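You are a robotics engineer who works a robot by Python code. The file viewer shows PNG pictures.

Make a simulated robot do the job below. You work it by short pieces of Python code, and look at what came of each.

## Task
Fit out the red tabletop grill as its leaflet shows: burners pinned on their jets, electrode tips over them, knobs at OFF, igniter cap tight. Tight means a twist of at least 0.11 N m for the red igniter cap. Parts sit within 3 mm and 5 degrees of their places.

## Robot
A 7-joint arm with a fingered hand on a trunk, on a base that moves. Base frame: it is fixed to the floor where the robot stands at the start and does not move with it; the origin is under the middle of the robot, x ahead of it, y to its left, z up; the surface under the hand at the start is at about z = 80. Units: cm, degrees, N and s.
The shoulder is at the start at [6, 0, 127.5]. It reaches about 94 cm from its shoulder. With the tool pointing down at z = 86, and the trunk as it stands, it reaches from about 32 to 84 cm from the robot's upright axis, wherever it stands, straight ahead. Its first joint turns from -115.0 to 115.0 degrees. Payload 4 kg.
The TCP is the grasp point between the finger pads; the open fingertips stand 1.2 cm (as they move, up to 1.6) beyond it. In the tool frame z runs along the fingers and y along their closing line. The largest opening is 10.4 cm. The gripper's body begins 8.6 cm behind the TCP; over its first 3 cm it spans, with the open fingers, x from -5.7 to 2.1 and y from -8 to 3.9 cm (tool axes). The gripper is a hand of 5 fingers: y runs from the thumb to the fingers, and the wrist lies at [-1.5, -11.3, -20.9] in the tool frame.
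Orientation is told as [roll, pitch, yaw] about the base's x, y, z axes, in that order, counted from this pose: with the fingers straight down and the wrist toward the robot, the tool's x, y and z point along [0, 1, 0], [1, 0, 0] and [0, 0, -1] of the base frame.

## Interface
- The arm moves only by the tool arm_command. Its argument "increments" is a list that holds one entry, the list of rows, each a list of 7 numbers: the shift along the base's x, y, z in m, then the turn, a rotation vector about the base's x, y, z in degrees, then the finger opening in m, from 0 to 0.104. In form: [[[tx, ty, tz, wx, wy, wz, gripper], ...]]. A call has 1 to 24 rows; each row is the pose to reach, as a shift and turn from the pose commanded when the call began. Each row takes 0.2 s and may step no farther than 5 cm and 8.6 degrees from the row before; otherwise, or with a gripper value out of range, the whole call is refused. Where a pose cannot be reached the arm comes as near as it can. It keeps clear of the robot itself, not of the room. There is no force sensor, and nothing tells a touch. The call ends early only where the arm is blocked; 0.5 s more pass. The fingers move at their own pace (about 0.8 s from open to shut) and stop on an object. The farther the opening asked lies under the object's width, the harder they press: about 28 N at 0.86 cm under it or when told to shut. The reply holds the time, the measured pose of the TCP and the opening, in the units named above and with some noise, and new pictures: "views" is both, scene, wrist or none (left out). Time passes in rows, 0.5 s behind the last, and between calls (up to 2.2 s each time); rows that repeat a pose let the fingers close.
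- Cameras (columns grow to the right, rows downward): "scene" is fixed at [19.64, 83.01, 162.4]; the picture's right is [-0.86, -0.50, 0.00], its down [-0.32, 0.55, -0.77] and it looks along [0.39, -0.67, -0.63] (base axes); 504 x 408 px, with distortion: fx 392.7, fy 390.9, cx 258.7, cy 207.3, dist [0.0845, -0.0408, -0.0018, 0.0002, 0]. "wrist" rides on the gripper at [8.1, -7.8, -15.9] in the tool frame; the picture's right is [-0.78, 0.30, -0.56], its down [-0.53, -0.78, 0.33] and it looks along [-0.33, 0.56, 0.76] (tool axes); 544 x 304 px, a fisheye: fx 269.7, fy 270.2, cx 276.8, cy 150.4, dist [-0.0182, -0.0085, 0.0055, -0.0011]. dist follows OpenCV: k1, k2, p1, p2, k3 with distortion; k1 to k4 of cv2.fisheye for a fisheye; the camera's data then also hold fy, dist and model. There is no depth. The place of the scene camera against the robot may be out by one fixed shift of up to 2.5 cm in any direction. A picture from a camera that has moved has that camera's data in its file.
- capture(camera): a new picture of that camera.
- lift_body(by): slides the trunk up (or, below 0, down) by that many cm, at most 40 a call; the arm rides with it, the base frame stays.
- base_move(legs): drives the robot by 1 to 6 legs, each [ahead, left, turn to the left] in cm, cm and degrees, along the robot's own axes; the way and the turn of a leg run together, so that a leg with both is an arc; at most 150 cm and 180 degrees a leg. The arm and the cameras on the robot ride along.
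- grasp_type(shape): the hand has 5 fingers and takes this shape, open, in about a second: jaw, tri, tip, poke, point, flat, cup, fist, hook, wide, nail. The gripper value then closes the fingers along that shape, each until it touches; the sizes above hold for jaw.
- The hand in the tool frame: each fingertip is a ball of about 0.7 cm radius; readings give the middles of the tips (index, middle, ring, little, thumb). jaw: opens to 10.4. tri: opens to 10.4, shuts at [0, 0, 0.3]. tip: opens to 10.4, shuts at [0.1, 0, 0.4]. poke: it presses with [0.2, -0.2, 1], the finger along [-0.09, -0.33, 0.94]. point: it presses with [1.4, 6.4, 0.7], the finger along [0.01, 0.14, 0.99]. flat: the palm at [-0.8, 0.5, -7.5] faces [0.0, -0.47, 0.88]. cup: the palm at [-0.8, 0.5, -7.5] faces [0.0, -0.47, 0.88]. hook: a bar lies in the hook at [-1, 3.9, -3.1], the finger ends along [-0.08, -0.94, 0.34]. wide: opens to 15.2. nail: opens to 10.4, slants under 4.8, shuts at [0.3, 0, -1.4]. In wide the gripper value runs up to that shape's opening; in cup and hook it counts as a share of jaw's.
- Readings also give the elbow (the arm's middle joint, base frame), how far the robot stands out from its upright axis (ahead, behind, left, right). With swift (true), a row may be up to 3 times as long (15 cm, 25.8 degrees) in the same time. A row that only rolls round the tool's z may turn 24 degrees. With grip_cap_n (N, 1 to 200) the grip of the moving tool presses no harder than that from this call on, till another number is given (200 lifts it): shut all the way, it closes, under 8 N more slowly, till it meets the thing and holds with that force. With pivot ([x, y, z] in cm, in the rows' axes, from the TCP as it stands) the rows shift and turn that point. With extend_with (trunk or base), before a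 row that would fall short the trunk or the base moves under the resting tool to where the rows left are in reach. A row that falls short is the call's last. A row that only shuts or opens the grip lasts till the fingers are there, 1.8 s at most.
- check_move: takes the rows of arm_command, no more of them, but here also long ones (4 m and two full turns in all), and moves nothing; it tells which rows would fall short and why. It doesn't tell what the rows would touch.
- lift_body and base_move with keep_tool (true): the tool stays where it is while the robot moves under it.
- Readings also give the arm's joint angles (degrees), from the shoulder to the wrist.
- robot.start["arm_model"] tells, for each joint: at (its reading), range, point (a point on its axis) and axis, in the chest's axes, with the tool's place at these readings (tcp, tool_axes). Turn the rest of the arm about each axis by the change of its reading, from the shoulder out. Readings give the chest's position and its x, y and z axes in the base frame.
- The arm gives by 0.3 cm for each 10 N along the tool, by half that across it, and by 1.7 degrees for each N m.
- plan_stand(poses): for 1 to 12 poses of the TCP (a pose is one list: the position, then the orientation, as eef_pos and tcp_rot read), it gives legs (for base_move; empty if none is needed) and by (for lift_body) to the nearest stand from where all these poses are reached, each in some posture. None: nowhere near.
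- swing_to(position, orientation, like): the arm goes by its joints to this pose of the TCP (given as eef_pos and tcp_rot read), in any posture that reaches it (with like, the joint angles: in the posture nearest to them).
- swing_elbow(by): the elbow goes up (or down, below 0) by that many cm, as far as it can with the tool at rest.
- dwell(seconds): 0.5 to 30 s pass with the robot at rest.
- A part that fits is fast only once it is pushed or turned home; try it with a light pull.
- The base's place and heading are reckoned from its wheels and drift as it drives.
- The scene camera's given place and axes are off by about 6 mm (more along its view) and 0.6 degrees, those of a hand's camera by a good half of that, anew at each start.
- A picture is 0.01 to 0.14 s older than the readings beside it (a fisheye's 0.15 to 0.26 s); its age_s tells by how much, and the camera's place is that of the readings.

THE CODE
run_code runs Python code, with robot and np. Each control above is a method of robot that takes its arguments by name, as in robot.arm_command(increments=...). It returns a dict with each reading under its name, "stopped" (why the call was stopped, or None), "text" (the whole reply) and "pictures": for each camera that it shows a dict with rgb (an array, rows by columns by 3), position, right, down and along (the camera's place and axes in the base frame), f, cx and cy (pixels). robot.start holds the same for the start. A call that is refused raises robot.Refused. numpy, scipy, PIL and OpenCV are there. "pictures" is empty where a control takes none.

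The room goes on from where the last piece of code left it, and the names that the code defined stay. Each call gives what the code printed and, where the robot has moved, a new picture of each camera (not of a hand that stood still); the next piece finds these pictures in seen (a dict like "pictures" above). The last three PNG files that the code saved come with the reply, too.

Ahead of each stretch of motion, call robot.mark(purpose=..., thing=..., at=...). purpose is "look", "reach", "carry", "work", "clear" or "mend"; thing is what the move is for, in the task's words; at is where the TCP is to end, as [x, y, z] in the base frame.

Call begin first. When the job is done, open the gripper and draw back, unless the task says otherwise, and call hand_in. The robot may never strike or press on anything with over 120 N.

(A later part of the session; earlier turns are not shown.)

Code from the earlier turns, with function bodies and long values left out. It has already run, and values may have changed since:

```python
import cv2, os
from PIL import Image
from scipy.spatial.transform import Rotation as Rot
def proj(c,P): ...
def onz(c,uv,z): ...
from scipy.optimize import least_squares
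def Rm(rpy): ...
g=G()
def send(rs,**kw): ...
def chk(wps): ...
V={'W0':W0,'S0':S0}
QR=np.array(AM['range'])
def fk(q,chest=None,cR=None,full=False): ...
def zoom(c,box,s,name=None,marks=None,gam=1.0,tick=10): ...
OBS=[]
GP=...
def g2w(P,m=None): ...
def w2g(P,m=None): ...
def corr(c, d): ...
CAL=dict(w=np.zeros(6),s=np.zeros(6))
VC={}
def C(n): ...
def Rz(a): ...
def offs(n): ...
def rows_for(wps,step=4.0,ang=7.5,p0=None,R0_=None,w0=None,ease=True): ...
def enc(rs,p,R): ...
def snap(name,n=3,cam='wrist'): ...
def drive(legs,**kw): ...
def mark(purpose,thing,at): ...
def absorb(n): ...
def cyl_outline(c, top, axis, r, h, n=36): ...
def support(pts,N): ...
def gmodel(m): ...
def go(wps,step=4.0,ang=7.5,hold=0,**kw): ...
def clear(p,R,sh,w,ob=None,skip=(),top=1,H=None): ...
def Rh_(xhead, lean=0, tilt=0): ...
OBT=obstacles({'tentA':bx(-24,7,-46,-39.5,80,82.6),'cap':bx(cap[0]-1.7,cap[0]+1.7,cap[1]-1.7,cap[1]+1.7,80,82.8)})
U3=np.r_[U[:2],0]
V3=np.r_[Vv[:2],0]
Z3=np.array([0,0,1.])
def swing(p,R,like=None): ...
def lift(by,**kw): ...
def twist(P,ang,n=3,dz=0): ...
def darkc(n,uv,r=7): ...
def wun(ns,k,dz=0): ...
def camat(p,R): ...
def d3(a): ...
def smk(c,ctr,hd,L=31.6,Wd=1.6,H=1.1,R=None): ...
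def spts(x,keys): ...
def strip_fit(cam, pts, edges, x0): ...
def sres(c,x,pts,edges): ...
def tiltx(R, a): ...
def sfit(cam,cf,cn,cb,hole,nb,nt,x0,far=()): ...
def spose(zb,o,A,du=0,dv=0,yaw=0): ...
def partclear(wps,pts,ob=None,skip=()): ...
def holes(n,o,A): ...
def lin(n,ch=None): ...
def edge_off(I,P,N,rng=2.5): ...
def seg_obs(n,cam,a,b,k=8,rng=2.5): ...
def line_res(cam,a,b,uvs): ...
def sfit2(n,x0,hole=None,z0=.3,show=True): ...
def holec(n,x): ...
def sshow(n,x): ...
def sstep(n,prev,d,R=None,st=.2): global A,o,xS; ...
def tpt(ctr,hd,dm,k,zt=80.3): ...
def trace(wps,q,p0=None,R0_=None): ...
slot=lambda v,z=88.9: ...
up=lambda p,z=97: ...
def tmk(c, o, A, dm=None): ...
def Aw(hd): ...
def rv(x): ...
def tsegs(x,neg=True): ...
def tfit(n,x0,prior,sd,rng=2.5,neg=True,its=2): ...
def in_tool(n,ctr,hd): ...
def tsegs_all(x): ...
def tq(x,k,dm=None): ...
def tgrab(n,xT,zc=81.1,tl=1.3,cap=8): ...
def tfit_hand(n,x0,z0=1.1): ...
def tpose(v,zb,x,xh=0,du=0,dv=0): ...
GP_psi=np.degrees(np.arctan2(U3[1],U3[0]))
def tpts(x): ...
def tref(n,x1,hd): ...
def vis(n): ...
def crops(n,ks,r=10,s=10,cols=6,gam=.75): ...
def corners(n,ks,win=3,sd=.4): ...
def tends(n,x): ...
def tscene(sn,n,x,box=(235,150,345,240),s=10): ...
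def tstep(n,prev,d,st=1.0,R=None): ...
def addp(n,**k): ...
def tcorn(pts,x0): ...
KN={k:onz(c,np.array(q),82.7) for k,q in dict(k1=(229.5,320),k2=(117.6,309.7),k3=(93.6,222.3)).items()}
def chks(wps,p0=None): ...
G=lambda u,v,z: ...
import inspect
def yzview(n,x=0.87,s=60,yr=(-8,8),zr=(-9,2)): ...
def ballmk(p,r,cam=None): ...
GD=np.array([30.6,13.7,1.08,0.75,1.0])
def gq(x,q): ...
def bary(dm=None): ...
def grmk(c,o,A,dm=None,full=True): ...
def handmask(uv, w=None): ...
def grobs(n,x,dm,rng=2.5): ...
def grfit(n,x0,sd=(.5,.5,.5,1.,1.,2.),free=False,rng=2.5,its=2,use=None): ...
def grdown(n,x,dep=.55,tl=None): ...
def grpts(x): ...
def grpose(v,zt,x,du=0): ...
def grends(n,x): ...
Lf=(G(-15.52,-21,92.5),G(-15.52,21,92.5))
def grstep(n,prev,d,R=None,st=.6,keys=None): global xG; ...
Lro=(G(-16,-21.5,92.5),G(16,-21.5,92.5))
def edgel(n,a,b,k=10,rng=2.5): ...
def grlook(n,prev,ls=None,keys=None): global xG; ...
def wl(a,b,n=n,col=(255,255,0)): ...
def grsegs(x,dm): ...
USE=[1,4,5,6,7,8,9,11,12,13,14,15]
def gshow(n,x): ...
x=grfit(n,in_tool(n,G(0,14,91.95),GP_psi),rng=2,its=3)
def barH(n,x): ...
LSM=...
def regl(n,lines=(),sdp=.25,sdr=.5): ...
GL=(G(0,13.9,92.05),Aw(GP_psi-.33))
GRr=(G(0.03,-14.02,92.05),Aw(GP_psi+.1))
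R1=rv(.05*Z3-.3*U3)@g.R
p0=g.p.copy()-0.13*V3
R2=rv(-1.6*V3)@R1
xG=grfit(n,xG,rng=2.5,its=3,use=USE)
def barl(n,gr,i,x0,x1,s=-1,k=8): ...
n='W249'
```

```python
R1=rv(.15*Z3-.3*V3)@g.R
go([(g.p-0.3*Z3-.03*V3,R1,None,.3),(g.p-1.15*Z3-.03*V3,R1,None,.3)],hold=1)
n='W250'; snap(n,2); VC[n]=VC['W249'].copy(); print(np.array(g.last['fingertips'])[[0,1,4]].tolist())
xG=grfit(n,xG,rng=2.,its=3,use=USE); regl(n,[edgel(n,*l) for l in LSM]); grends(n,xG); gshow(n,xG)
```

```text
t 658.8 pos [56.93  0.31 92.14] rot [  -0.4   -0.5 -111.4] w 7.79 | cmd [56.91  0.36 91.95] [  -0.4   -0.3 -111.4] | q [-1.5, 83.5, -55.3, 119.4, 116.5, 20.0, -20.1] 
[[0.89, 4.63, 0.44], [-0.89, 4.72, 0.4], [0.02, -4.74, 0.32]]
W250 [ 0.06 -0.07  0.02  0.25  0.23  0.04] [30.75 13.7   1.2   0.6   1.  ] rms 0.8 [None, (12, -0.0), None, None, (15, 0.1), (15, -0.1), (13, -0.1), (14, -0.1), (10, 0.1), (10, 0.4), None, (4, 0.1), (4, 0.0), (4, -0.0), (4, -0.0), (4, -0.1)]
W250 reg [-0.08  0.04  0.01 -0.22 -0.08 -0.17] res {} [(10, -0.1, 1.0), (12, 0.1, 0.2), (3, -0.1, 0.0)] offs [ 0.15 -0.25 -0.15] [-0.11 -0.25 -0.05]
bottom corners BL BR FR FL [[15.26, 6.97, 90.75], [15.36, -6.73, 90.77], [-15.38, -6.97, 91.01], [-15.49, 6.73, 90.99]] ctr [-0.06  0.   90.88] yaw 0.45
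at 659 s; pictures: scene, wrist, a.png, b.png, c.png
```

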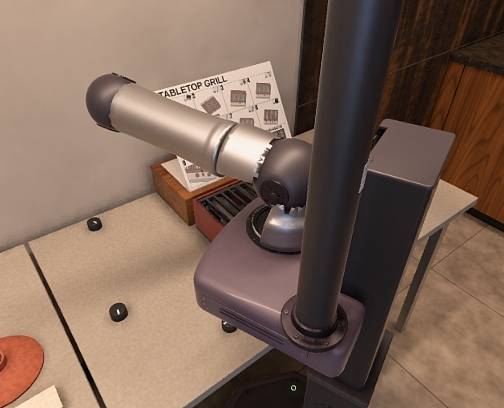

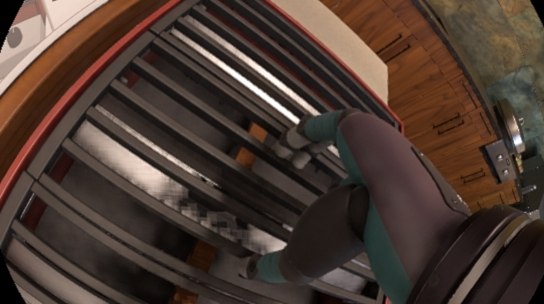

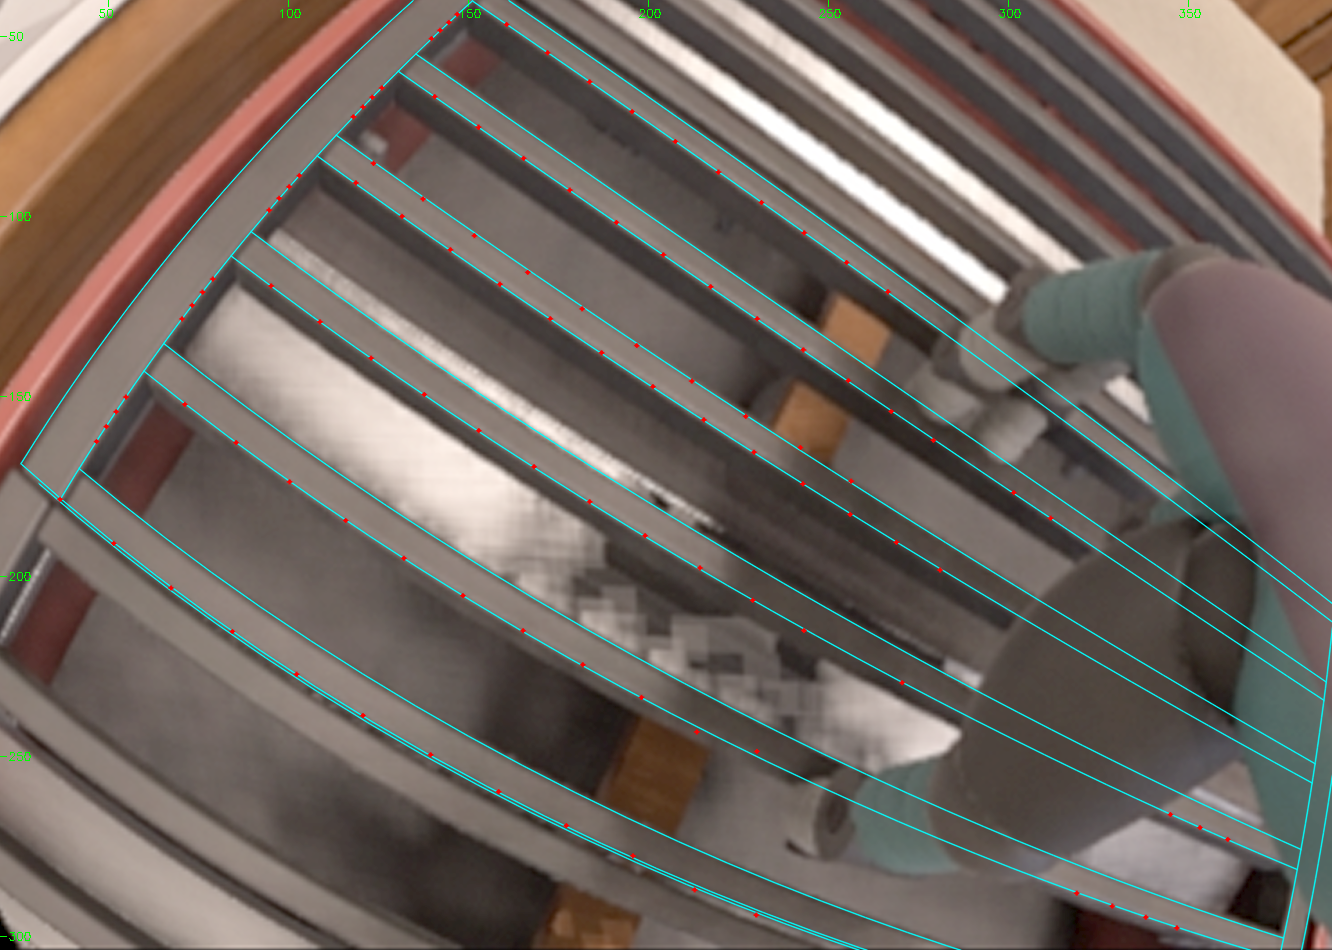

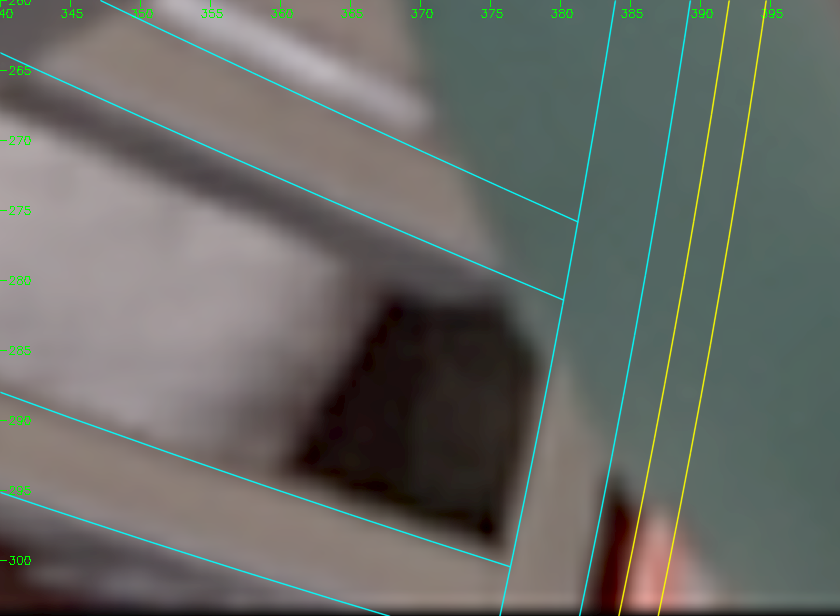

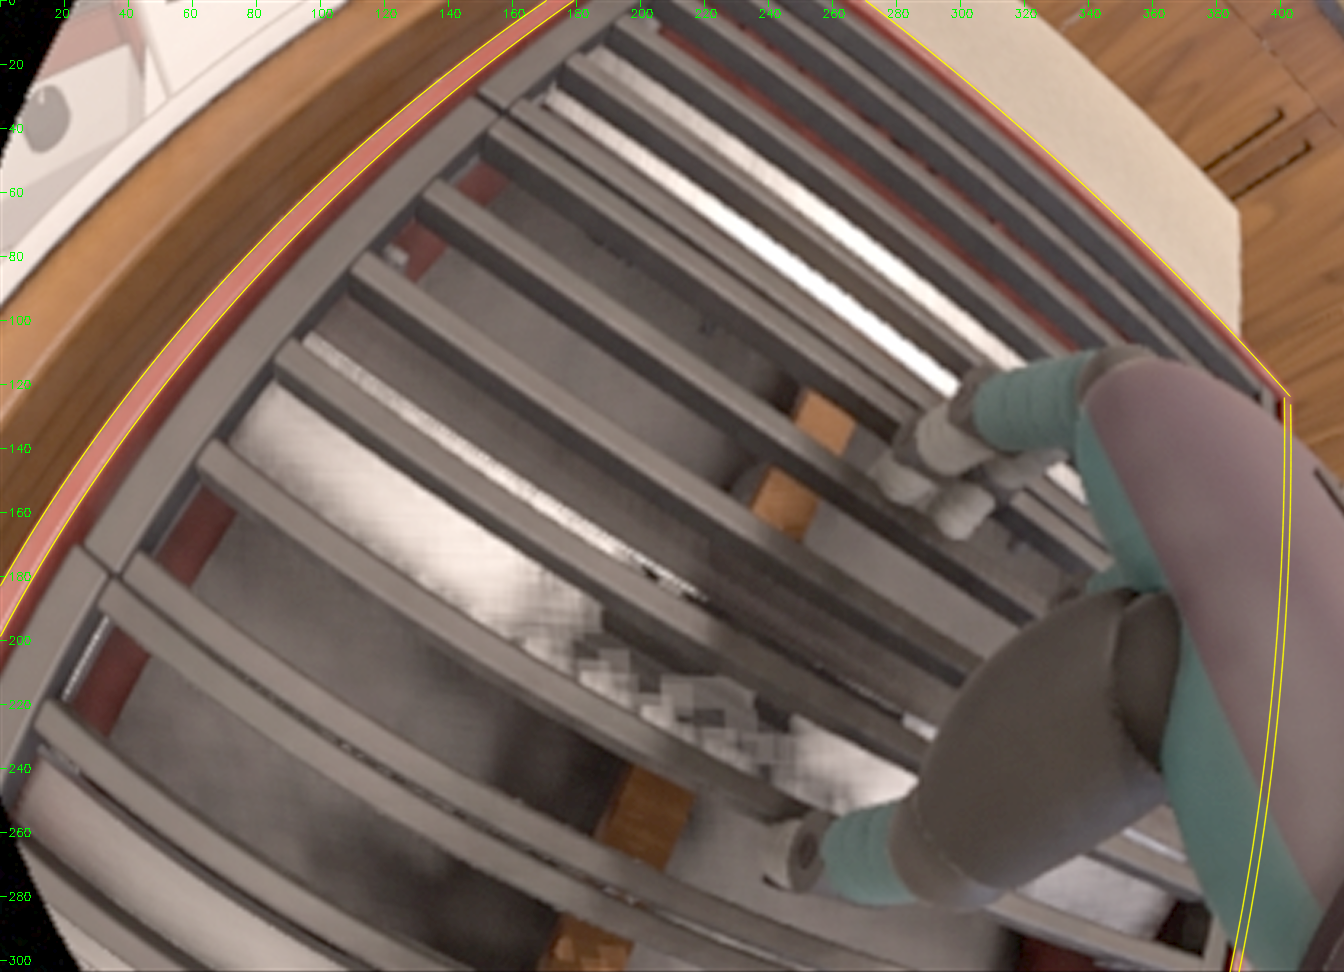

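```python
mark('clear','grate',g.p+5*Z3)
go([(g.p+0.05*Z3,None,8.8)],hold=2); print(np.array(g.last['fingertips'])[[0,1,4]].tolist())
go([(g.p+1.6*Z3,None,None,.8),(g.p+5.5*Z3+2*V3,Rh_(0),None,2)],hold=1)
n='W251'; snap(n,3); VC[n]=VC['W249'].copy(); regl(n,[edgel(n,*l) for l in LSM]+[edgel(n,G(-15.52,1,92.5),G(-15.52,9,92.5),8,1.5)])
x=grfit(n,in_tool(n,G(0,0,92.05),GP_psi),rng=2,its=3); grends(n,x); gshow(n,x)
```

```text
t 661.4 pos [57.06  0.51 91.99] rot [  -0.4   -0.2 -111.3] w 8.65 | cmd [56.91  0.36 92.  ] [  -0.4   -0.3 -111.4] | q [-1.3, 83.5, -55.2, 119.1, 116.3, 20.1, -20.1] 
[[0.88, 5.11, 0.48], [-0.94, 5.16, 0.4], [-0.02, -5.2, 0.32]]
t 662.9 pos [57.75  2.27 97.4 ] rot [  -0.3    0.  -111.8] w 8.65 | cmd [57.65  2.22 97.5 ] [   0.     0.  -111.8] | q [-2.9, 69.3, -55.9, 124.5, 99.1, 14.0, -11.4] 
Traceback (most recent call last):
  File "code377", line 4, in <module>
    n='W251'; snap(n,3); VC[n]=VC['W249'].copy(); regl(n,[edgel(n,*l) for l in LSM]+[edgel(n,G(-15.52,1,92.5),G(-15.52,9,92.5),8,1.5)])
                                                                                     ~~~~~^^^^^^^^^^^^^^^^^^^^^^^^^^^^^^^^^^^^^^^^^^^
  File "code354", line 4, in edgel
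    u=seg_obs(n,C(n),a,b,k,rng); u=u[~handmask(u)&(u[:,0]>3)&(u[:,1]>3)&(u[:,1]<301)]; return (a,b,u)
                                     ^^^^^^^^^^^^
TypeError: ufunc 'invert' not supported for the input types, and the inputs could not be safely coerced to any supported types according to the casting rule ''safe''
at 663 s; pictures: scene, wrist
```

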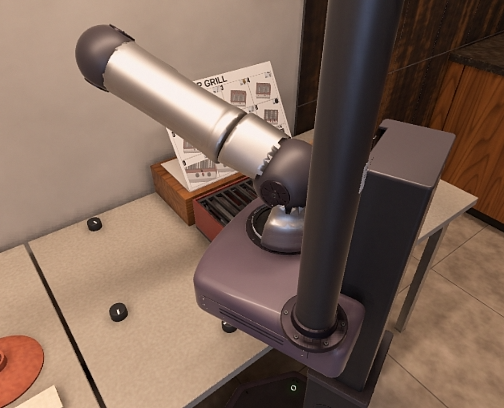

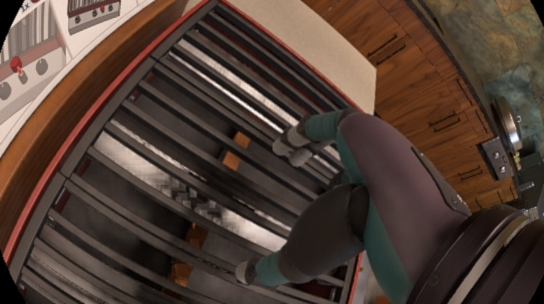

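```python
_hm=handmask
def handmask(uv,w=None): return np.array(_hm(uv),bool)
def edgel(n,a,b,k=10,rng=2.5):
    u=seg_obs(n,C(n),a,b,k,rng).reshape(-1,2); u=u[~handmask(u)&(u[:,0]>3)&(u[:,1]>3)&(u[:,1]<301)]; return (a,b,u)
n='W251'; regl(n,[edgel(n,*l) for l in LSM]+[edgel(n,G(-15.52,1,92.5),G(-15.52,9,92.5),8,2.5)])
x=grfit(n,in_tool(n,G(0,0,92.05),GP_psi),rng=2,its=3); grends(n,x); gshow(n,x)
```

```text
W251 reg [-0.07  0.04  0.   -0.22 -0.22  0.06] res {} [(11, -0.2, 1.0), (16, 0.0, 0.2), (5, -0.1, 0.1)] offs [ 0.01 -0.37  0.11] [-0.24 -0.05 -0.  ]
W251 [-0.07  1.97  5.27 -0.69 -0.19 -0.35] [30.75 13.7   1.2   0.6   1.  ] rms 0.79 [(11, 0.1), (15, 0.2), (14, 0.6), (10, -0.0), (16, -0.0), (14, -0.0), (16, -0.2), (17, -0.1), (13, -0.0), (10, 0.2), (10, 0.1), (4, -0.2), (4, -0.3), (4, -0.3), (4, -0.2), (4, -0.3)]
bottom corners BL BR FR FL [[15.21, 7.09, 90.76], [15.3, -6.61, 90.88], [-15.45, -6.8, 91.05], [-15.54, 6.9, 90.94]] ctr [-0.12  0.14 90.91] yaw 0.36
at 663 s; pictures: a.png, b.png, c.png
```

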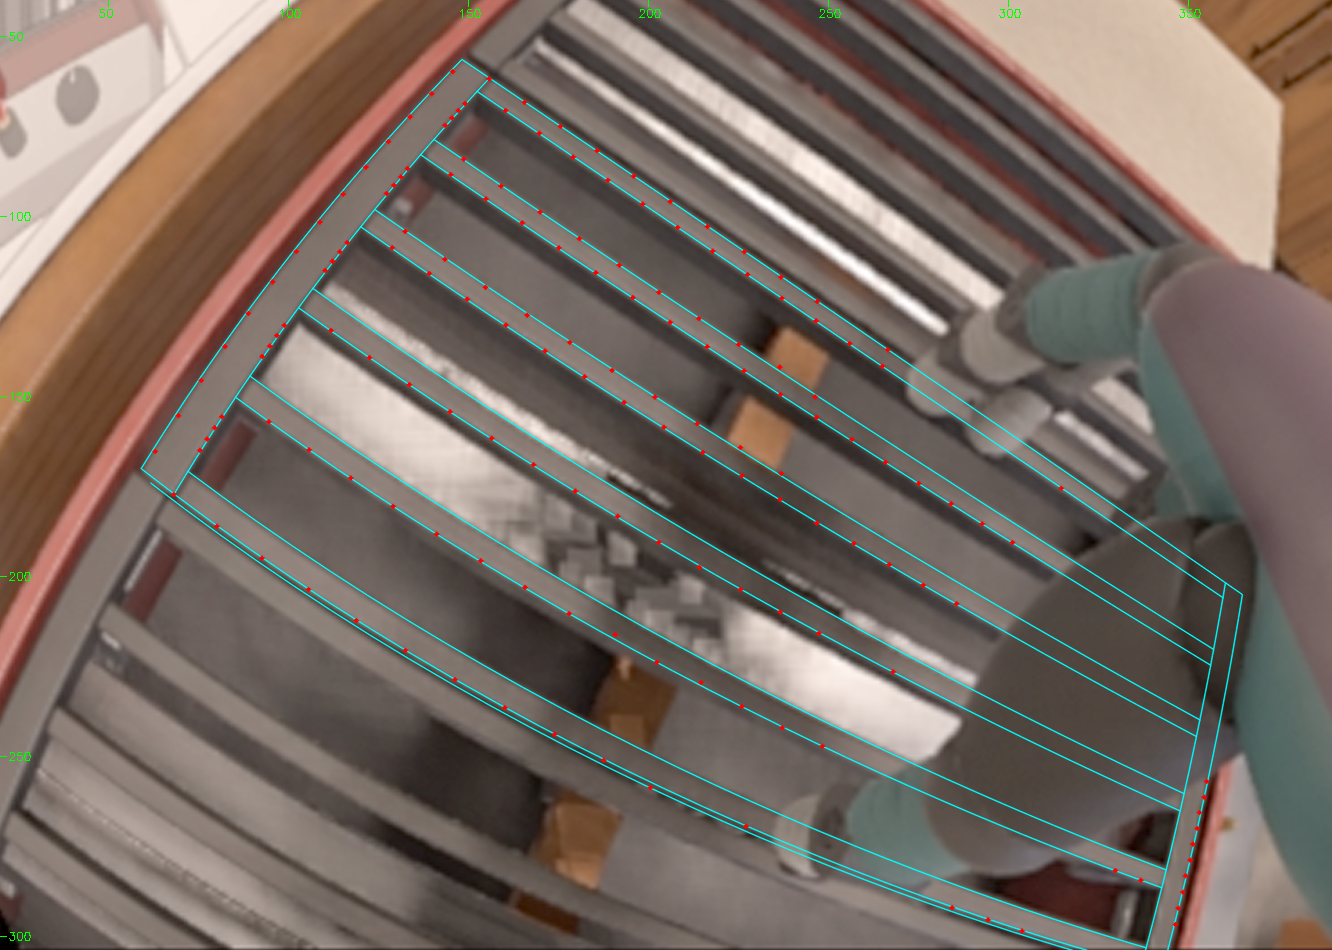

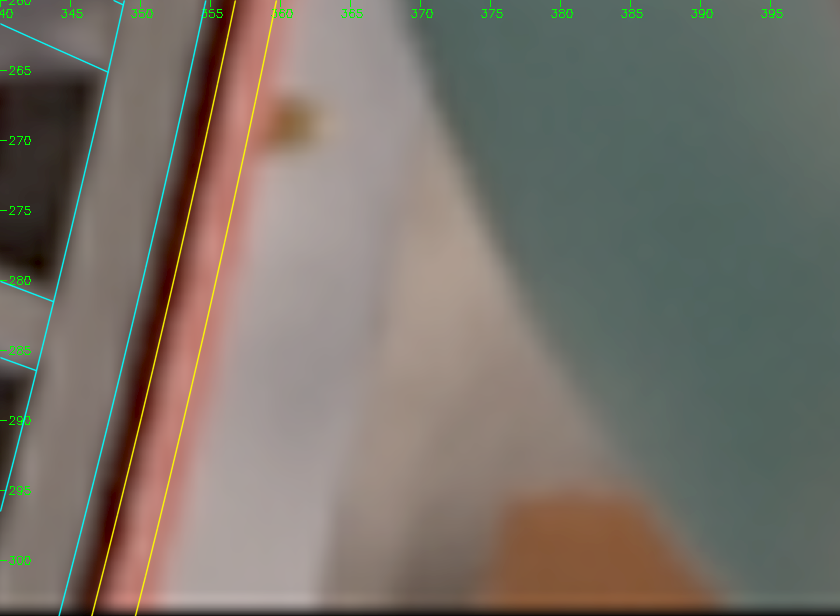

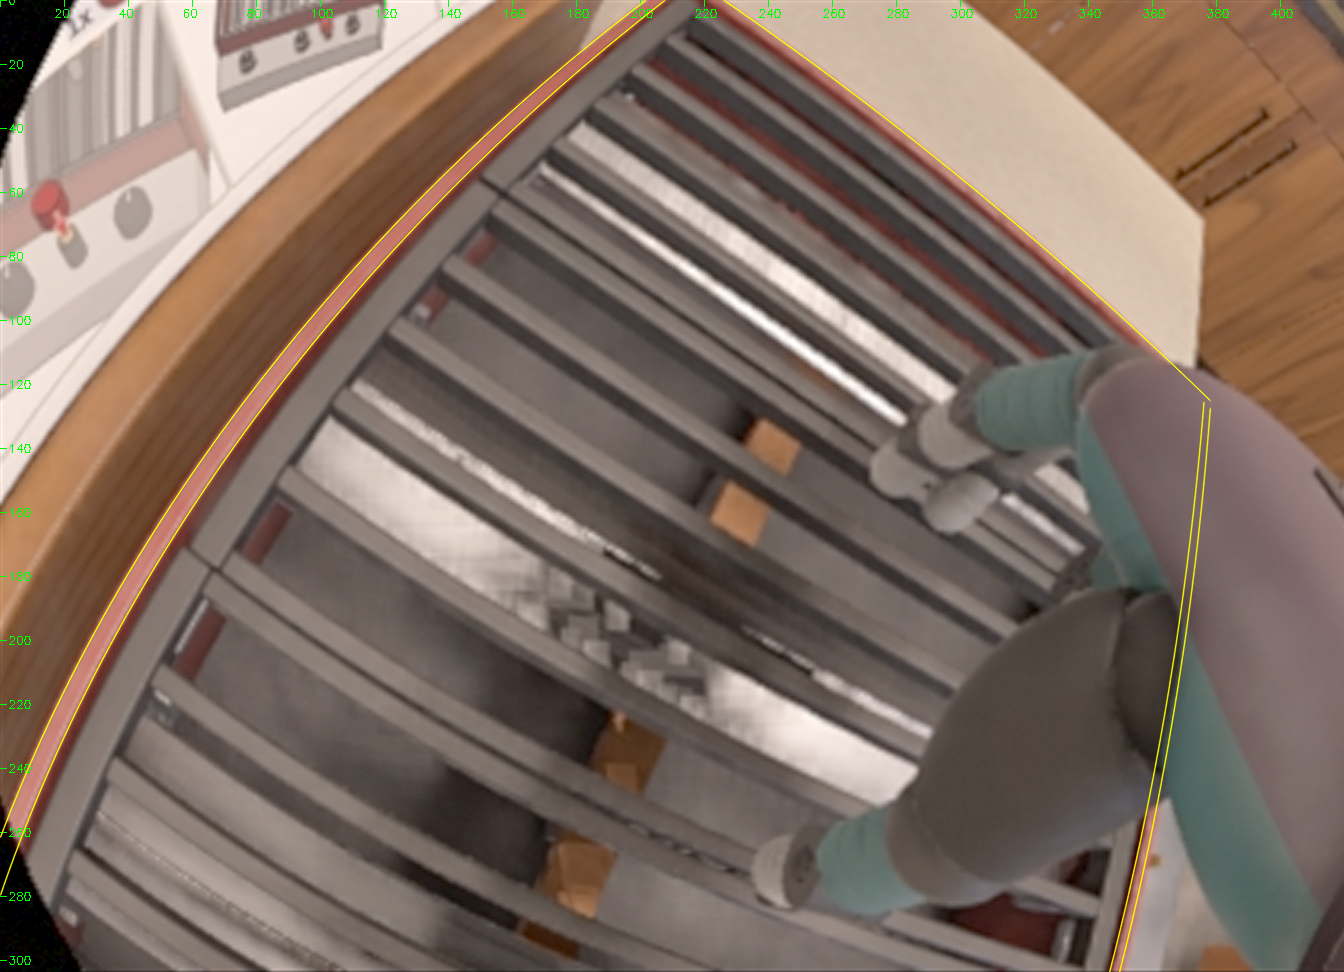

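```python
print(KN)
for i,k in enumerate([(51.9,37.8),(76.9,48.9),(106.9,29.4)]):
    out=[]
    for n,c in V.items():
        if n[0]!='W': continue
        try: cc=C(n)
        except Exception: continue
        p=np.array([k[0],k[1],82.7]); d=p-cc['position']
        if d@cc['along']<=0: continue
        u=proj(cc,p)
        if 25<u[0]<520 and 15<u[1]<290 and not handmask([u])[0] and np.linalg.norm(d)<50: out.append((n,u.round().astype(int).tolist(),round(np.linalg.norm(d))))
    print(i+1,out)
```

```text
{'k1': array([51.901, 37.823, 82.7  ]), 'k2': array([76.911, 48.872, 82.7  ]), 'k3': array([106.88 ,  29.358,  82.7  ])}
1 [('W11', [39, 24], 49), ('W12', [38, 154], 37), ('W162', [331, 71], 38), ('W162b', [331, 71], 38), ('W163', [320, 72], 38), ('W164', [321, 68], 38), ('W165', [325, 65], 37), ('W166', [347, 82], 38), ('W167', [348, 81], 38), ('W168', [347, 82], 38), ('W169', [346, 82], 38), ('W169b', [346, 82], 38), ('W170', [345, 82], 38), ('W170b', [345, 82], 38), ('W171', [336, 72], 38), ('W171b', [336, 72], 38), ('W172', [321, 63], 38), ('W172b', [321, 63], 38), ('W173', [325, 63], 37), ('W173b', [325, 63], 37), ('W174', [351, 92], 38), ('W174b', [351, 92], 38), ('W175', [360, 100], 38), ('W175b', [360, 101], 38), ('W176', [358, 98], 39), ('W176b', [358, 98], 39), ('W177', [363, 100], 38), ('W177b', [363, 100], 38), ('W177c', [363, 100], 38), ('W179', [365, 102], 38), ('W179b', [365, 102], 38), ('W181', [356, 94], 38), ('W181b', [356, 94], 38), ('W182', [357, 94], 38), ('W182b', [357, 94], 38), ('W231', [326, 287], 42), ('W247', [325, 287], 42)]
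2 [('W12', [144, 21], 49), ('W13', [227, 76], 27), ('W19', [137, 82], 24)]
3 [('W214', [162, 50], 25), ('W215', [176, 20], 22), ('W216', [167, 31], 23)]
at 663 s; pictures: none, as the robot has not moved
```

```python
ims=[]
for n,k in (('W214','k3'),('W216','k3'),('W13','k2'),('W19','k2'),('W12','k1'),('W247','k1')):
    u=proj(C(n),KN[k]-Z3); 
    if n=='W214': u=np.array([153,55.])
    if n=='W216': u=np.array([159,35.])
    x0,y0=int(u[0]-32),int(max(0,min(u[1]-32,240))); im=zoom(V[n],(x0,y0,x0+64,y0+64),7,gam=.6); cv2.putText(im,n,(5,440),0,.6,(255,0,0),2); ims.append(im)
Image.fromarray(np.vstack([np.hstack(ims[:3]),np.hstack(ims[3:])])).save('a.png')
best=[]
for n,c in V.items():
    if n[0]!='W': continue
    cc=C(n)
    for v in(14,0,-14):
        p=G(-20.67,v,89); d=p-cc['position']
        if d@cc['along']<=0: continue
        u=proj(cc,p); w=w2g(cc['position'])
        if 25<u[0]<520 and 15<u[1]<290 and not handmask([u])[0] and (w[0]<-16 or (w[2]-89)/(w[0]+20.67)>1.1): best.append((round(np.linalg.norm(d),1),n,v,u.round().astype(int).tolist(),w.round().tolist()))
best.sort(); print(best[:25])
```

```text
[(np.float64(14.2), 'W150', -14, [73, 136], [-13.0, -15.0, 101.0]), (np.float64(14.7), 'W154', -14, [68, 139], [-13.0, -15.0, 102.0]), (np.float64(14.8), 'W155', -14, [69, 141], [-13.0, -15.0, 102.0]), (np.float64(15.0), 'W148', -14, [74, 140], [-13.0, -15.0, 102.0]), (np.float64(15.0), 'W153', -14, [69, 143], [-13.0, -15.0, 102.0]), (np.float64(15.2), 'W151', -14, [75, 144], [-13.0, -15.0, 102.0]), (np.float64(15.2), 'W151b', -14, [75, 144], [-13.0, -15.0, 102.0]), (np.float64(15.2), 'W156', -14, [69, 144], [-13.0, -15.0, 102.0]), (np.float64(15.3), 'W147', -14, [76, 143], [-13.0, -15.0, 102.0]), (np.float64(15.3), 'W152', -14, [72, 144], [-13.0, -15.0,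 102.0]), (np.float64(15.3), 'W152b', -14, [72, 144], [-13.0, -15.0, 102.0]), (np.float64(15.4), 'W157', -14, [70, 148], [-13.0, -15.0, 103.0]), (np.float64(15.5), 'W173', 0, [61, 196], [-15.0, 2.0, 103.0]), (np.float64(15.5), 'W173b', 0, [61, 196], [-15.0, 2.0, 103.0]), (np.float64(15.6), 'W149', -14, [75, 148], [-13.0, -15.0, 103.0]), (np.float64(15.6), 'W167', 0, [68, 160], [-14.0, 1.0, 103.0]), (np.float64(15.7), 'W146', -14, [76, 147], [-13.0, -15.0, 103.0]), (np.float64(15.7), 'W165', 0, [64, 200], [-15.0, 2.0, 104.0]), (np.float64(15.8), 'W171b', 0, [65, 176], [-15.0, 1.0, 104.0]), (np.float64(15.8), 'W172', 0, [64, 200], [-15.0, 2.0, 104.0]), (np.float64(15.8), 'W172b', 0, [64, 200], [-15.0, 2.0, 104.0]), (np.float64(15.9), 'W171', 0, [65, 176], [-15.0, 1.0, 104.0]), (np.float64(16.0), 'W166', 0, [70, 161], [-14.0, 1.0, 104.0]), (np.float64(16.0), 'W168', 0, [70, 161], [-14.0, 1.0, 104.0]), (np.float64(16.2), 'W145', -14, [76, 151], [-13.0, -15.0, 103.0])]
at 663 s; pictures: a.png
```

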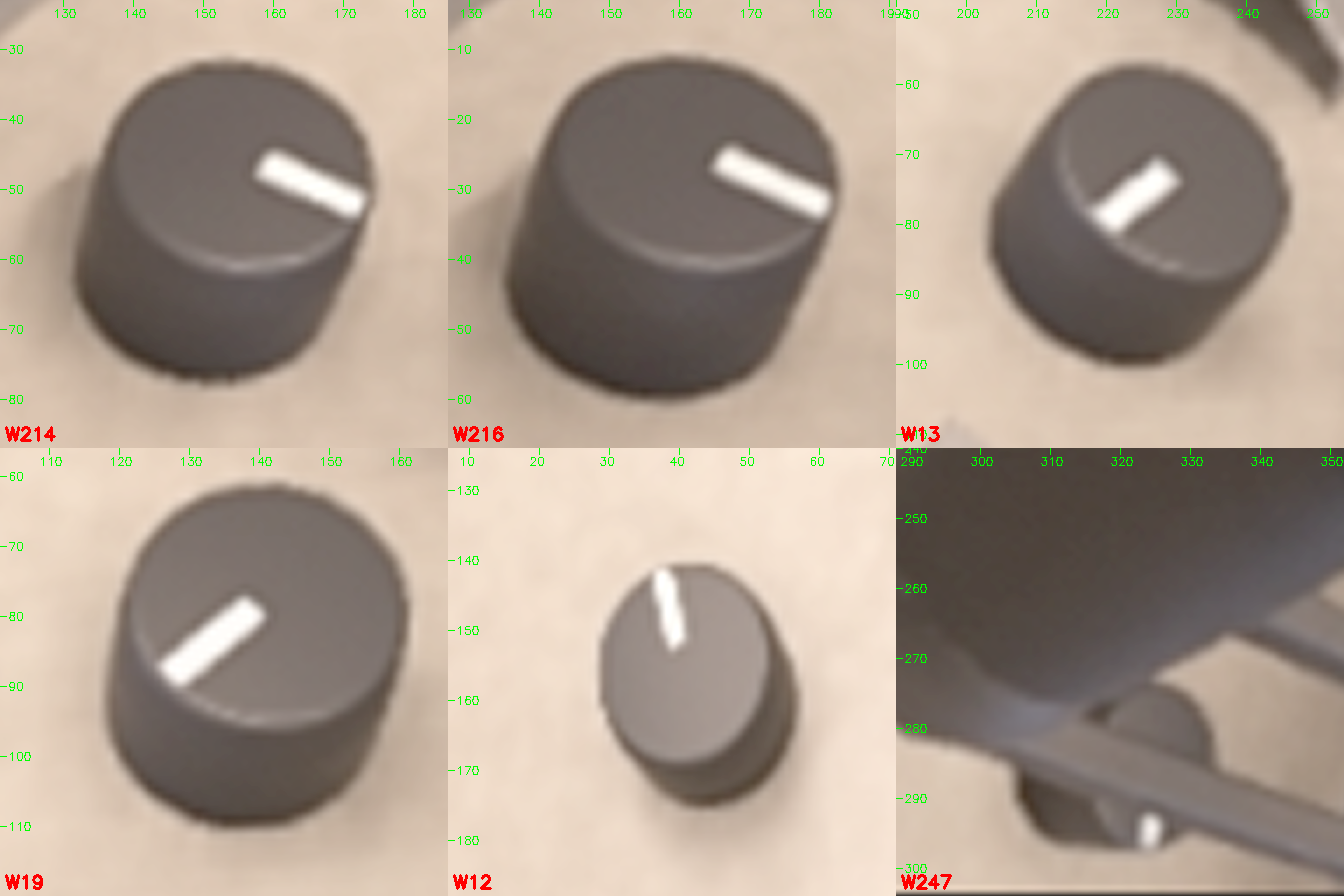

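```python
def knobfit(n,top,r=1.8,h=2.5,zb=None,free_rh=True,cam=None,rng=3):
    c=cam or C(n); img=lin(n); x=np.r_[top[:2],r,h]; zb=top[2]-h if zb is None else zb
    for it in range(5):
        pts=cyl_outline(c,np.r_[x[:2],zb+x[3]],-Z3,x[2],x[3]); hull=cv2.convexHull(pts.astype(np.float32))[:,0].astype(float)
        hull=np.vstack([hull,hull[:1]]); s=np.r_[0,np.cumsum(np.linalg.norm(np.diff(hull,axis=0),axis=1))]; t=np.linspace(0,s[-1],60,endpoint=False)
        Pp=np.stack([np.interp(t,s,hull[:,0]),np.interp(t,s,hull[:,1])],1); tg=np.roll(Pp,-1,0)-np.roll(Pp,1,0); N=np.stack([tg[:,1],-tg[:,0]],1); N/=np.linalg.norm(N,axis=1)[:,None]; N*=np.sign(((Pp-Pp.mean(0))*N).sum(1))[:,None]
        off,Gm=edge_off(img,Pp,N,rng if it<3 else 1.8); ok=~np.isnan(off); E=(Pp+off[:,None]*N)[ok]; N=N[ok]
        rr=least_squares(lambda x:np.r_[(support(cyl_outline(c,np.r_[x[:2],zb+x[3]],-Z3,x[2],x[3]),N)-(E*N).sum(1))/.4,(x[2:]-[r,h])/(1 if free_rh else 1e-3)],x,loss='soft_l1'); x=rr.x
    return x,np.sqrt((rr.fun**2).mean())*.4
def ptr(n,top,cam=None,axis=None,r=1.8):
    # heading of the white line: principal axis of bright pixels on the top plane
    c=cam or C(n); s=np.arange(-r+.05,r,.03); X,Y=np.meshgrid(s,s,indexing='ij'); A=np.eye(3) if axis is None else axis
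    P=top+X[...,None]*A[:,0]+Y[...,None]*A[:,1]; uv=proj(c,P).astype(np.float32); I=cv2.remap(V[n]['rgb'].astype(np.float32).min(2),uv[...,0],uv[...,1],cv2.INTER_CUBIC)
    m=X**2+Y**2<(r-.15)**2; bg=np.median(I[m]); w=np.clip((I-bg)/(I[m].max()-bg)-.35,0,.4)*m; Wt=w.sum(); cx,cy=(w*X).sum()/Wt,(w*Y).sum()/Wt
    Cv=np.array([[(w*(X-cx)**2).sum(),(w*(X-cx)*(Y-cy)).sum()],[0,(w*(Y-cy)**2).sum()]]); Cv[1,0]=Cv[0,1]; e=np.linalg.eigh(Cv)[1][:,1]; e*=np.sign(e@[cx,cy])
    return round(np.degrees(np.arctan2(e[1],e[0])),1),round(np.degrees(np.arctan2(cy,cx)),1),round(np.hypot(cx,cy),2)
for n,uv,zb in (('W214',(155.5,46.5),80.1),('W216',(162,26),80.1),('W13',(229.5,72.5),80.2),('W19',(141.5,78.5),80.2),('W12',(41,155),80.2)):
    t=onz(C(n),uv,zb+2.5); x,e=knobfit(n,t,zb=zb); top=np.r_[x[:2],zb+x[3]]; print(n,x.round(2),round(e,2),ptr(n,top,r=x[2]))
ims=[]
for n,v in (('W150',-14),('W173',0),('W157',-14),('W167',0)):
    u=proj(C(n),G(-20.3,v,88.5)); ims.append(zoom(V[n],(u[0]-40,u[1]-40,u[0]+40,u[1]+40),8,gam=.9)[:632,:632])
Image.fromarray(np.vstack([np.hstack(ims[:2]),np.hstack(ims[2:])])).save('a.png')
```

```text
W214 [107.55  29.     1.96   2.37] 0.23 (np.float64(170.4), np.float64(-177.5), np.float64(1.0))
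W216 [107.48  28.72   1.98   2.38] 0.23 (np.float64(171.0), np.float64(-175.7), np.float64(1.02))
W13 [77.54 48.64  1.98  2.36] 0.22 (np.float64(148.5), np.float64(145.7), np.float64(0.85))
W19 [77.51 48.64  1.97  2.32] 0.27 (np.float64(148.3), np.float64(141.1), np.float64(0.9))
W12 [52.17 37.57  1.97  2.22] 0.25 (np.float64(73.4), np.float64(77.2), np.float64(1.18))
at 663 s; pictures: a.png
```

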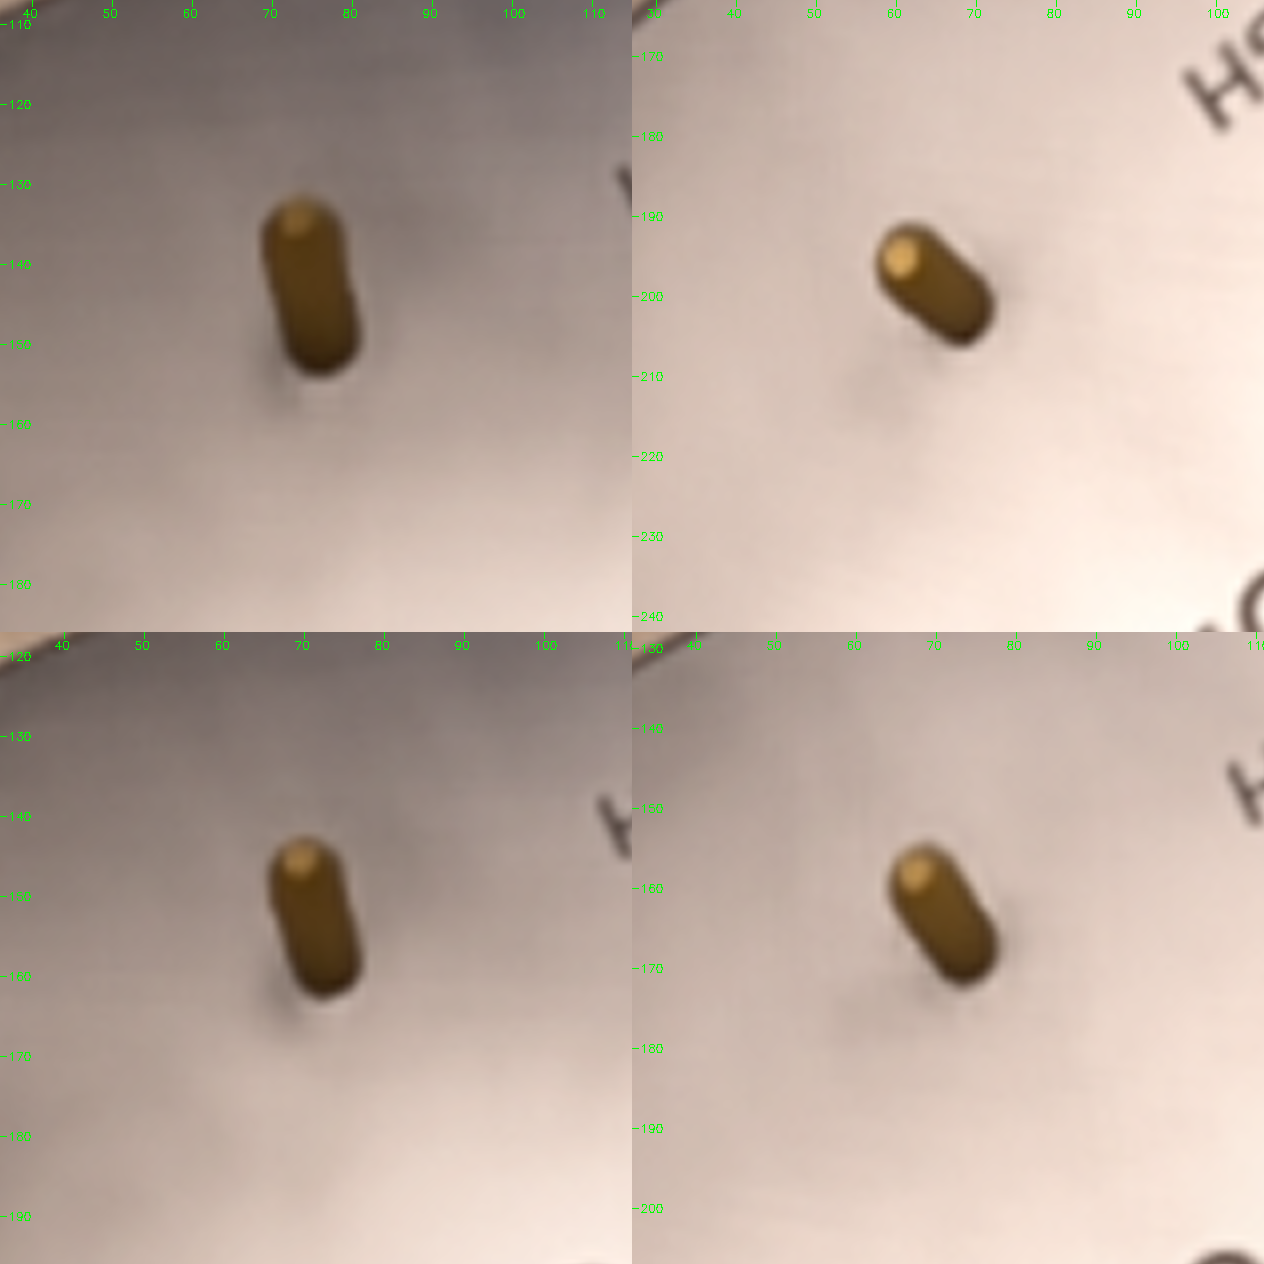

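```python
KN={'k1':np.array([52.17,37.57,82.6]),'k2':np.array([77.52,48.64,82.6]),'k3':np.array([107.5,28.85,82.5])}; KP={'k1':73.4,'k2':148.4,'k3':170.7}
print(g.last['robot x, y, heading'],g.last['chest position'],g.odo,g.last['joint angles'],g.last["joints allow a turn about the tool's z of"])
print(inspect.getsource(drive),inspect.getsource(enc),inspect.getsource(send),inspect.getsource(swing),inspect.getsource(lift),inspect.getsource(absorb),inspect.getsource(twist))
def chestof(st,dz=0): return np.array([st[0],st[1],128.3+dz]),Rz(st[2])
def solve(p,R,q,st,dz=0,wq=.002):
    ch,cR=chestof(st,dz); qp=q.copy()
    def f(q):
        a,A_=fk(q,ch,cR); mg=np.minimum(q-QR[:,0],QR[:,1]-q)
        return np.r_[a-p,Rot.from_matrix(A_@R.T).as_rotvec()*30,.004*np.maximum(0,25-mg),wq*(q-qp)]
    r=least_squares(f,q,max_nfev=40); q=r.x; return q,np.minimum(q-QR[:,0],QR[:,1]-q).min(),np.linalg.norm(r.fun[:6])
def yawscan(p,st,dz=0,y0=None,q0=None):
    b=np.degrees(np.arctan2(p[1]-st[1],p[0]-st[0])); out={}
    q,m,e=solve(p,Rm([0,0,b]),np.array([b-st[2],60,0,100,0,0,0.]),st,dz)
    for sg in(1,-1):
        qq=q.copy()
        for d in range(0,271,15):
            qq,m,e=solve(p,Rm([0,0,b+sg*d]),qq,st,dz)
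            if m<4 or e>.3: break
            out[round(b+sg*d)]=(round(m),qq.round().astype(int).tolist())
    ks=sorted(out); return (round(b),ks[0],ks[-1],out[ks[0]],out[ks[-1]]) if ks else (round(b),None)
st0=(33.9,36.5,-.6)
for nm_,p in (('k3',KN['k3']-Z3),('k2',KN['k2']-Z3),('R',G(-20.67,-14,89.5)),('M',G(-20.67,0,89.5))): print(nm_,yawscan(p,st0))
```

```text
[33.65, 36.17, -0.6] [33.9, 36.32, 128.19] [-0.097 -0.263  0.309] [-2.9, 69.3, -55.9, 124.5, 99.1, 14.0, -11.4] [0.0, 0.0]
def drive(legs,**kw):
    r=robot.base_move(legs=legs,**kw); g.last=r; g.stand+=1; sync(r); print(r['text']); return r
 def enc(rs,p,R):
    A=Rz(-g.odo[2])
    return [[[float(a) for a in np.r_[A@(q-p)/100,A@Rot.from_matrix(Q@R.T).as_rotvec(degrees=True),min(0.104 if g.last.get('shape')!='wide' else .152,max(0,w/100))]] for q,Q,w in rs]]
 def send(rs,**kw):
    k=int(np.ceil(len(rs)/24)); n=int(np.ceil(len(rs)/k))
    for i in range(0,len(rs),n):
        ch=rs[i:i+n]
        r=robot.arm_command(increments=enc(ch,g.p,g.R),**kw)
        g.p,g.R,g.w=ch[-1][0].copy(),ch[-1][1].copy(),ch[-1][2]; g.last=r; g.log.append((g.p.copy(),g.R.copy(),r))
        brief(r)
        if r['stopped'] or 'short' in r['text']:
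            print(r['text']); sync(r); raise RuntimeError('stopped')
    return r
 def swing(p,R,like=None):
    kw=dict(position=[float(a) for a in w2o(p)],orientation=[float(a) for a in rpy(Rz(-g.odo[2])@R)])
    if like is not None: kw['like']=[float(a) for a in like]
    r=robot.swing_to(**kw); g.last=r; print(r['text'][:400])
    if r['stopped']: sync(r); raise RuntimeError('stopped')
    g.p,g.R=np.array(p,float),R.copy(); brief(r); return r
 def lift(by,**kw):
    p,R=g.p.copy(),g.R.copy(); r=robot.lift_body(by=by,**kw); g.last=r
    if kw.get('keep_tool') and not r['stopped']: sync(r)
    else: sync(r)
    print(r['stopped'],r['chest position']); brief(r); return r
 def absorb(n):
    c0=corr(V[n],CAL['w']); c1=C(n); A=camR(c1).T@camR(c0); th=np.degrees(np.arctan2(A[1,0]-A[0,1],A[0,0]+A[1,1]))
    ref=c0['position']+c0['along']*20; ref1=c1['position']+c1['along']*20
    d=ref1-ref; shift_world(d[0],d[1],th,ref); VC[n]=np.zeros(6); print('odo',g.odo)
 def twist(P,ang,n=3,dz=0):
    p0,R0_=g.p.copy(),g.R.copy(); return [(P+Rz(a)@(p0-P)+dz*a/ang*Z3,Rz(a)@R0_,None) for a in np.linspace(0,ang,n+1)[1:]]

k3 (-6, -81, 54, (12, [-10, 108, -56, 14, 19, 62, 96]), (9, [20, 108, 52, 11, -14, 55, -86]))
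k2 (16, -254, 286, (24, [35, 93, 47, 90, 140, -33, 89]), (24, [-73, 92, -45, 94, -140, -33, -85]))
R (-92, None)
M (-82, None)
at 663 s; pictures: none, as the robot has not moved
```

```python
OBT.pop('grates',None); print(list(OBT.keys()))
for v in (-14,0):
    print(v,[(xh,round(float(clear(G(-20.67,v,89.3),Rh_(xh),'tri',5.2,OBT,skip=('stemR','stemM','stemL','panel'))[0]),1)) for xh in range(-180,180,15)])
for dz in (0,-6,-12): print(dz,yawscan(KN['k3']-Z3,st0,dz))
qn=np.array(g.last['joint angles'])
def tracep(wps,q,st,dz=0,p0=None,R0_=None,verbose=False):
    out=[]
    for p,R,w in rows_for(wps,4,7.5,p0=p0,R0_=R0_):
        qp=q; q,m,e=solve(p,R,q,st,dz); out.append((m,e,np.abs(q-qp).max()))
        if verbose: print(q.round().astype(int),round(m),round(e,2))
    o=np.array(out); print('end q',q.round().astype(int),'margin',o[:,0].min().round(),'err',o[:,1].max().round(2),'max dq',o[:,2].max().round(),'rows',len(o)); return q
q=tracep([(G(-10,-10,97),Rh_(0),5),(G(-20.67,-14,89.5),Rh_(0),5)],qn,st0)
q=tracep([(G(-20.67,0,89.5),Rh_(0),5)],q,st0,p0=G(-20.67,-14,89.5),R0_=Rh_(0))
chk([(G(-10,-10,97),Rh_(0)),(G(-20.67,-14,95),Rh_(0)),(G(-20.67,-14,89.5),Rh_(0)),(G(-20.67,0,95),Rh_(0)),(G(-20.67,0,89.5),Rh_(0))]);
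```

```text
['floor', 'table', 'back', 'front', 'left', 'right', 'panel', 'block', 'tube', 'tlBL', 'tpBL0', 'glBL0', 'tpBL1', 'glBL1', 'tlFL', 'tpFL0', 'glFL0', 'tpFL1', 'glFL1', 'padL', 'sockL', 'crL6', 'crL-9', 'burnL', 'stemL', 'tlBM', 'tpBM0', 'glBM0', 'tpBM1', 'glBM1', 'tlFM', 'tpFM0', 'glFM0', 'tpFM1', 'glFM1', 'padM', 'sockM', 'crM6', 'crM-9', 'burnM', 'stemM', 'tlBR', 'tpBR0', 'glBR0', 'tpBR1', 'glBR1', 'tlFR', 'tpFR0', 'glFR0', 'tpFR1', 'glFR1', 'padR', 'sockR', 'crR6', 'crR-9', 'burnR', 'stemR', 'post1', 'peg1', 'post-1', 'peg-1', 'cap']
-14 [(-180, 0.7), (-165, 0.6), (-150, 0.9), (-135, 0.6), (-120, -0.1), (-105, -0.5), (-90, -0.7), (-75, -0.5), (-60, -0.1), (-45, 0.6), (-30, 1.5), (-15, 1.0), (0, 0.9), (15, 1.0), (30, 0.8), (45, -0.0), (60, -0.5), (75, -0.8), (90, -0.7), (105, -0.8), (120, -0.5), (135, -0.0), (150, 0.3), (165, 0.6)]
0 [(-180, 0.8), (-165, 0.9), (-150, 1.1), (-135, 0.6), (-120, -0.1), (-105, -0.5), (-90, -0.7), (-75, -0.5), (-60, -0.1), (-45, 0.6), (-30, 0.9), (-15, 0.6), (0, 0.7), (15, 0.6), (30, 0.8), (45, -0.0), (60, -0.5), (75, -0.8), (90, -0.7), (105, -0.8), (120, -0.5), (135, -0.0), (150, 0.3), (165, 0.6)]
0 (-6, -81, 54, (12, [-10, 108, -56, 14, 19, 62, 96]), (9, [20, 108, 52, 11, -14, 55, -86]))
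-6 (-6, -81, 54, (29, [-17, 98, -54, 31, 20, 58, 90]), (28, [27, 98, 50, 30, -16, 50, -80]))
-12 (-6, -96, 69, (19, [-12, 96, -53, 21, 19, 76, 101]), (17, [23, 96, 50, 19, -14, 69, -91]))
end q [ 33 109 -65 119 151  57 -60] margin 13.0 err 0.0 max dq 15.0 rows 9
end q [ -7 123 -48 139 164  61 -38] margin -0.0 err 0.0 max dq 11.0 rows 5
would fall short: row 5 (row 5: the arm would meet the robot's body; short by 4.1 cm and 0.0 degrees; another posture of the arm reaches the last pose; with extend_with the robot looks for a place from which the rows are in reach)
fingertips at the last pose, as now bent (base frame): [[36.8, 3.3, 89.0], [35.1, 4.0, 89.0], [35.8, 10.0, 95.0], [34.8, 10.5, 95.6], [39.8, 13.2, 89.1]]
at 663 s; pictures: scene, wrist
```

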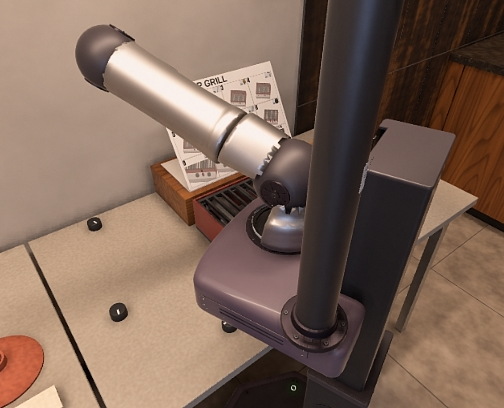

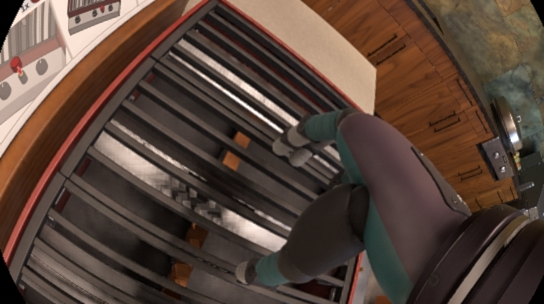

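```python
for uv in ((20,131),(60,91),(100,55),(130,30)): print(w2g(onz(C('W214'),uv,80.1)).round(1),end=' ')
print(w2g(KN['k3']).round(1))
k=KN['k3']
for yw in (35,45,55,65):
    wps=[(G(-3,20,99),Rm([0,0,-85])),(G(3,38,98),Rm([0,0,-40])),(G(20,46,94),Rm([0,0,10])),(k+4*Z3,Rm([0,0,yw])),(k-1*Z3,Rm([0,0,yw]))]
    print('yaw',yw); r=chk(wps)
    tracep([(a,b,5) for a,b in wps],qn,st0)
```

```text
[42.3 58.2 80.1] [41.5 53.1 80.1] [41.  47.8 80.1] [40.8 43.2 80.1] [36.5 45.  82.5]
yaw 35
every row is in reach
fingertips at the last pose, as now bent (base frame): [[111.4, 32.2, 81.0], [112.5, 30.7, 81.0], [108.6, 26.1, 87.0], [109.2, 25.2, 87.6], [103.5, 25.6, 81.1]]
end q [ -6 111 -80  37 136  60 -88] margin 8.0 err 0.0 max dq 16.0 rows 26
yaw 45
every row is in reach
fingertips at the last pose, as now bent (base frame): [[110.8, 32.8, 81.0], [112.0, 31.5, 81.0], [109.0, 26.3, 87.0], [109.7, 25.4, 87.6], [104.1, 24.9, 81.1]]
end q [  0 111 -82  27 134  63 -92] margin 8.0 err 0.0 max dq 20.0 rows 26
yaw 55
every row is in reach
fingertips at the last pose, as now bent (base frame): [[110.0, 33.2, 81.0], [111.5, 32.2, 81.0], [109.4, 26.6, 87.0], [110.2, 25.8, 87.6], [104.8, 24.3, 81.1]]
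end q [ 11 112 -86   8 130  64 -92] margin 6.0 err 0.01 max dq 22.0 rows 27
yaw 65
would fall short: row 5 (row 5: joint 4 at its end (1 is at the shoulder); short by 4.8 cm and 0.0 degrees; the last pose is in reach with the trunk moved by -10.0 cm; with extend_with the robot looks for a place from which the rows are in reach)
fingertips at the last pose, as now bent (base frame): [[109.1, 33.5, 81.0], [110.8, 32.8, 81.0], [109.7, 26.9, 87.0], [110.7, 26.3, 87.6], [105.5, 23.9, 81.1]]
end q [ 15 111 -88   0 128  66 -97] margin -2.0 err 1.36 max dq 34.0 rows 29
at 663 s; pictures: scene, wrist
```

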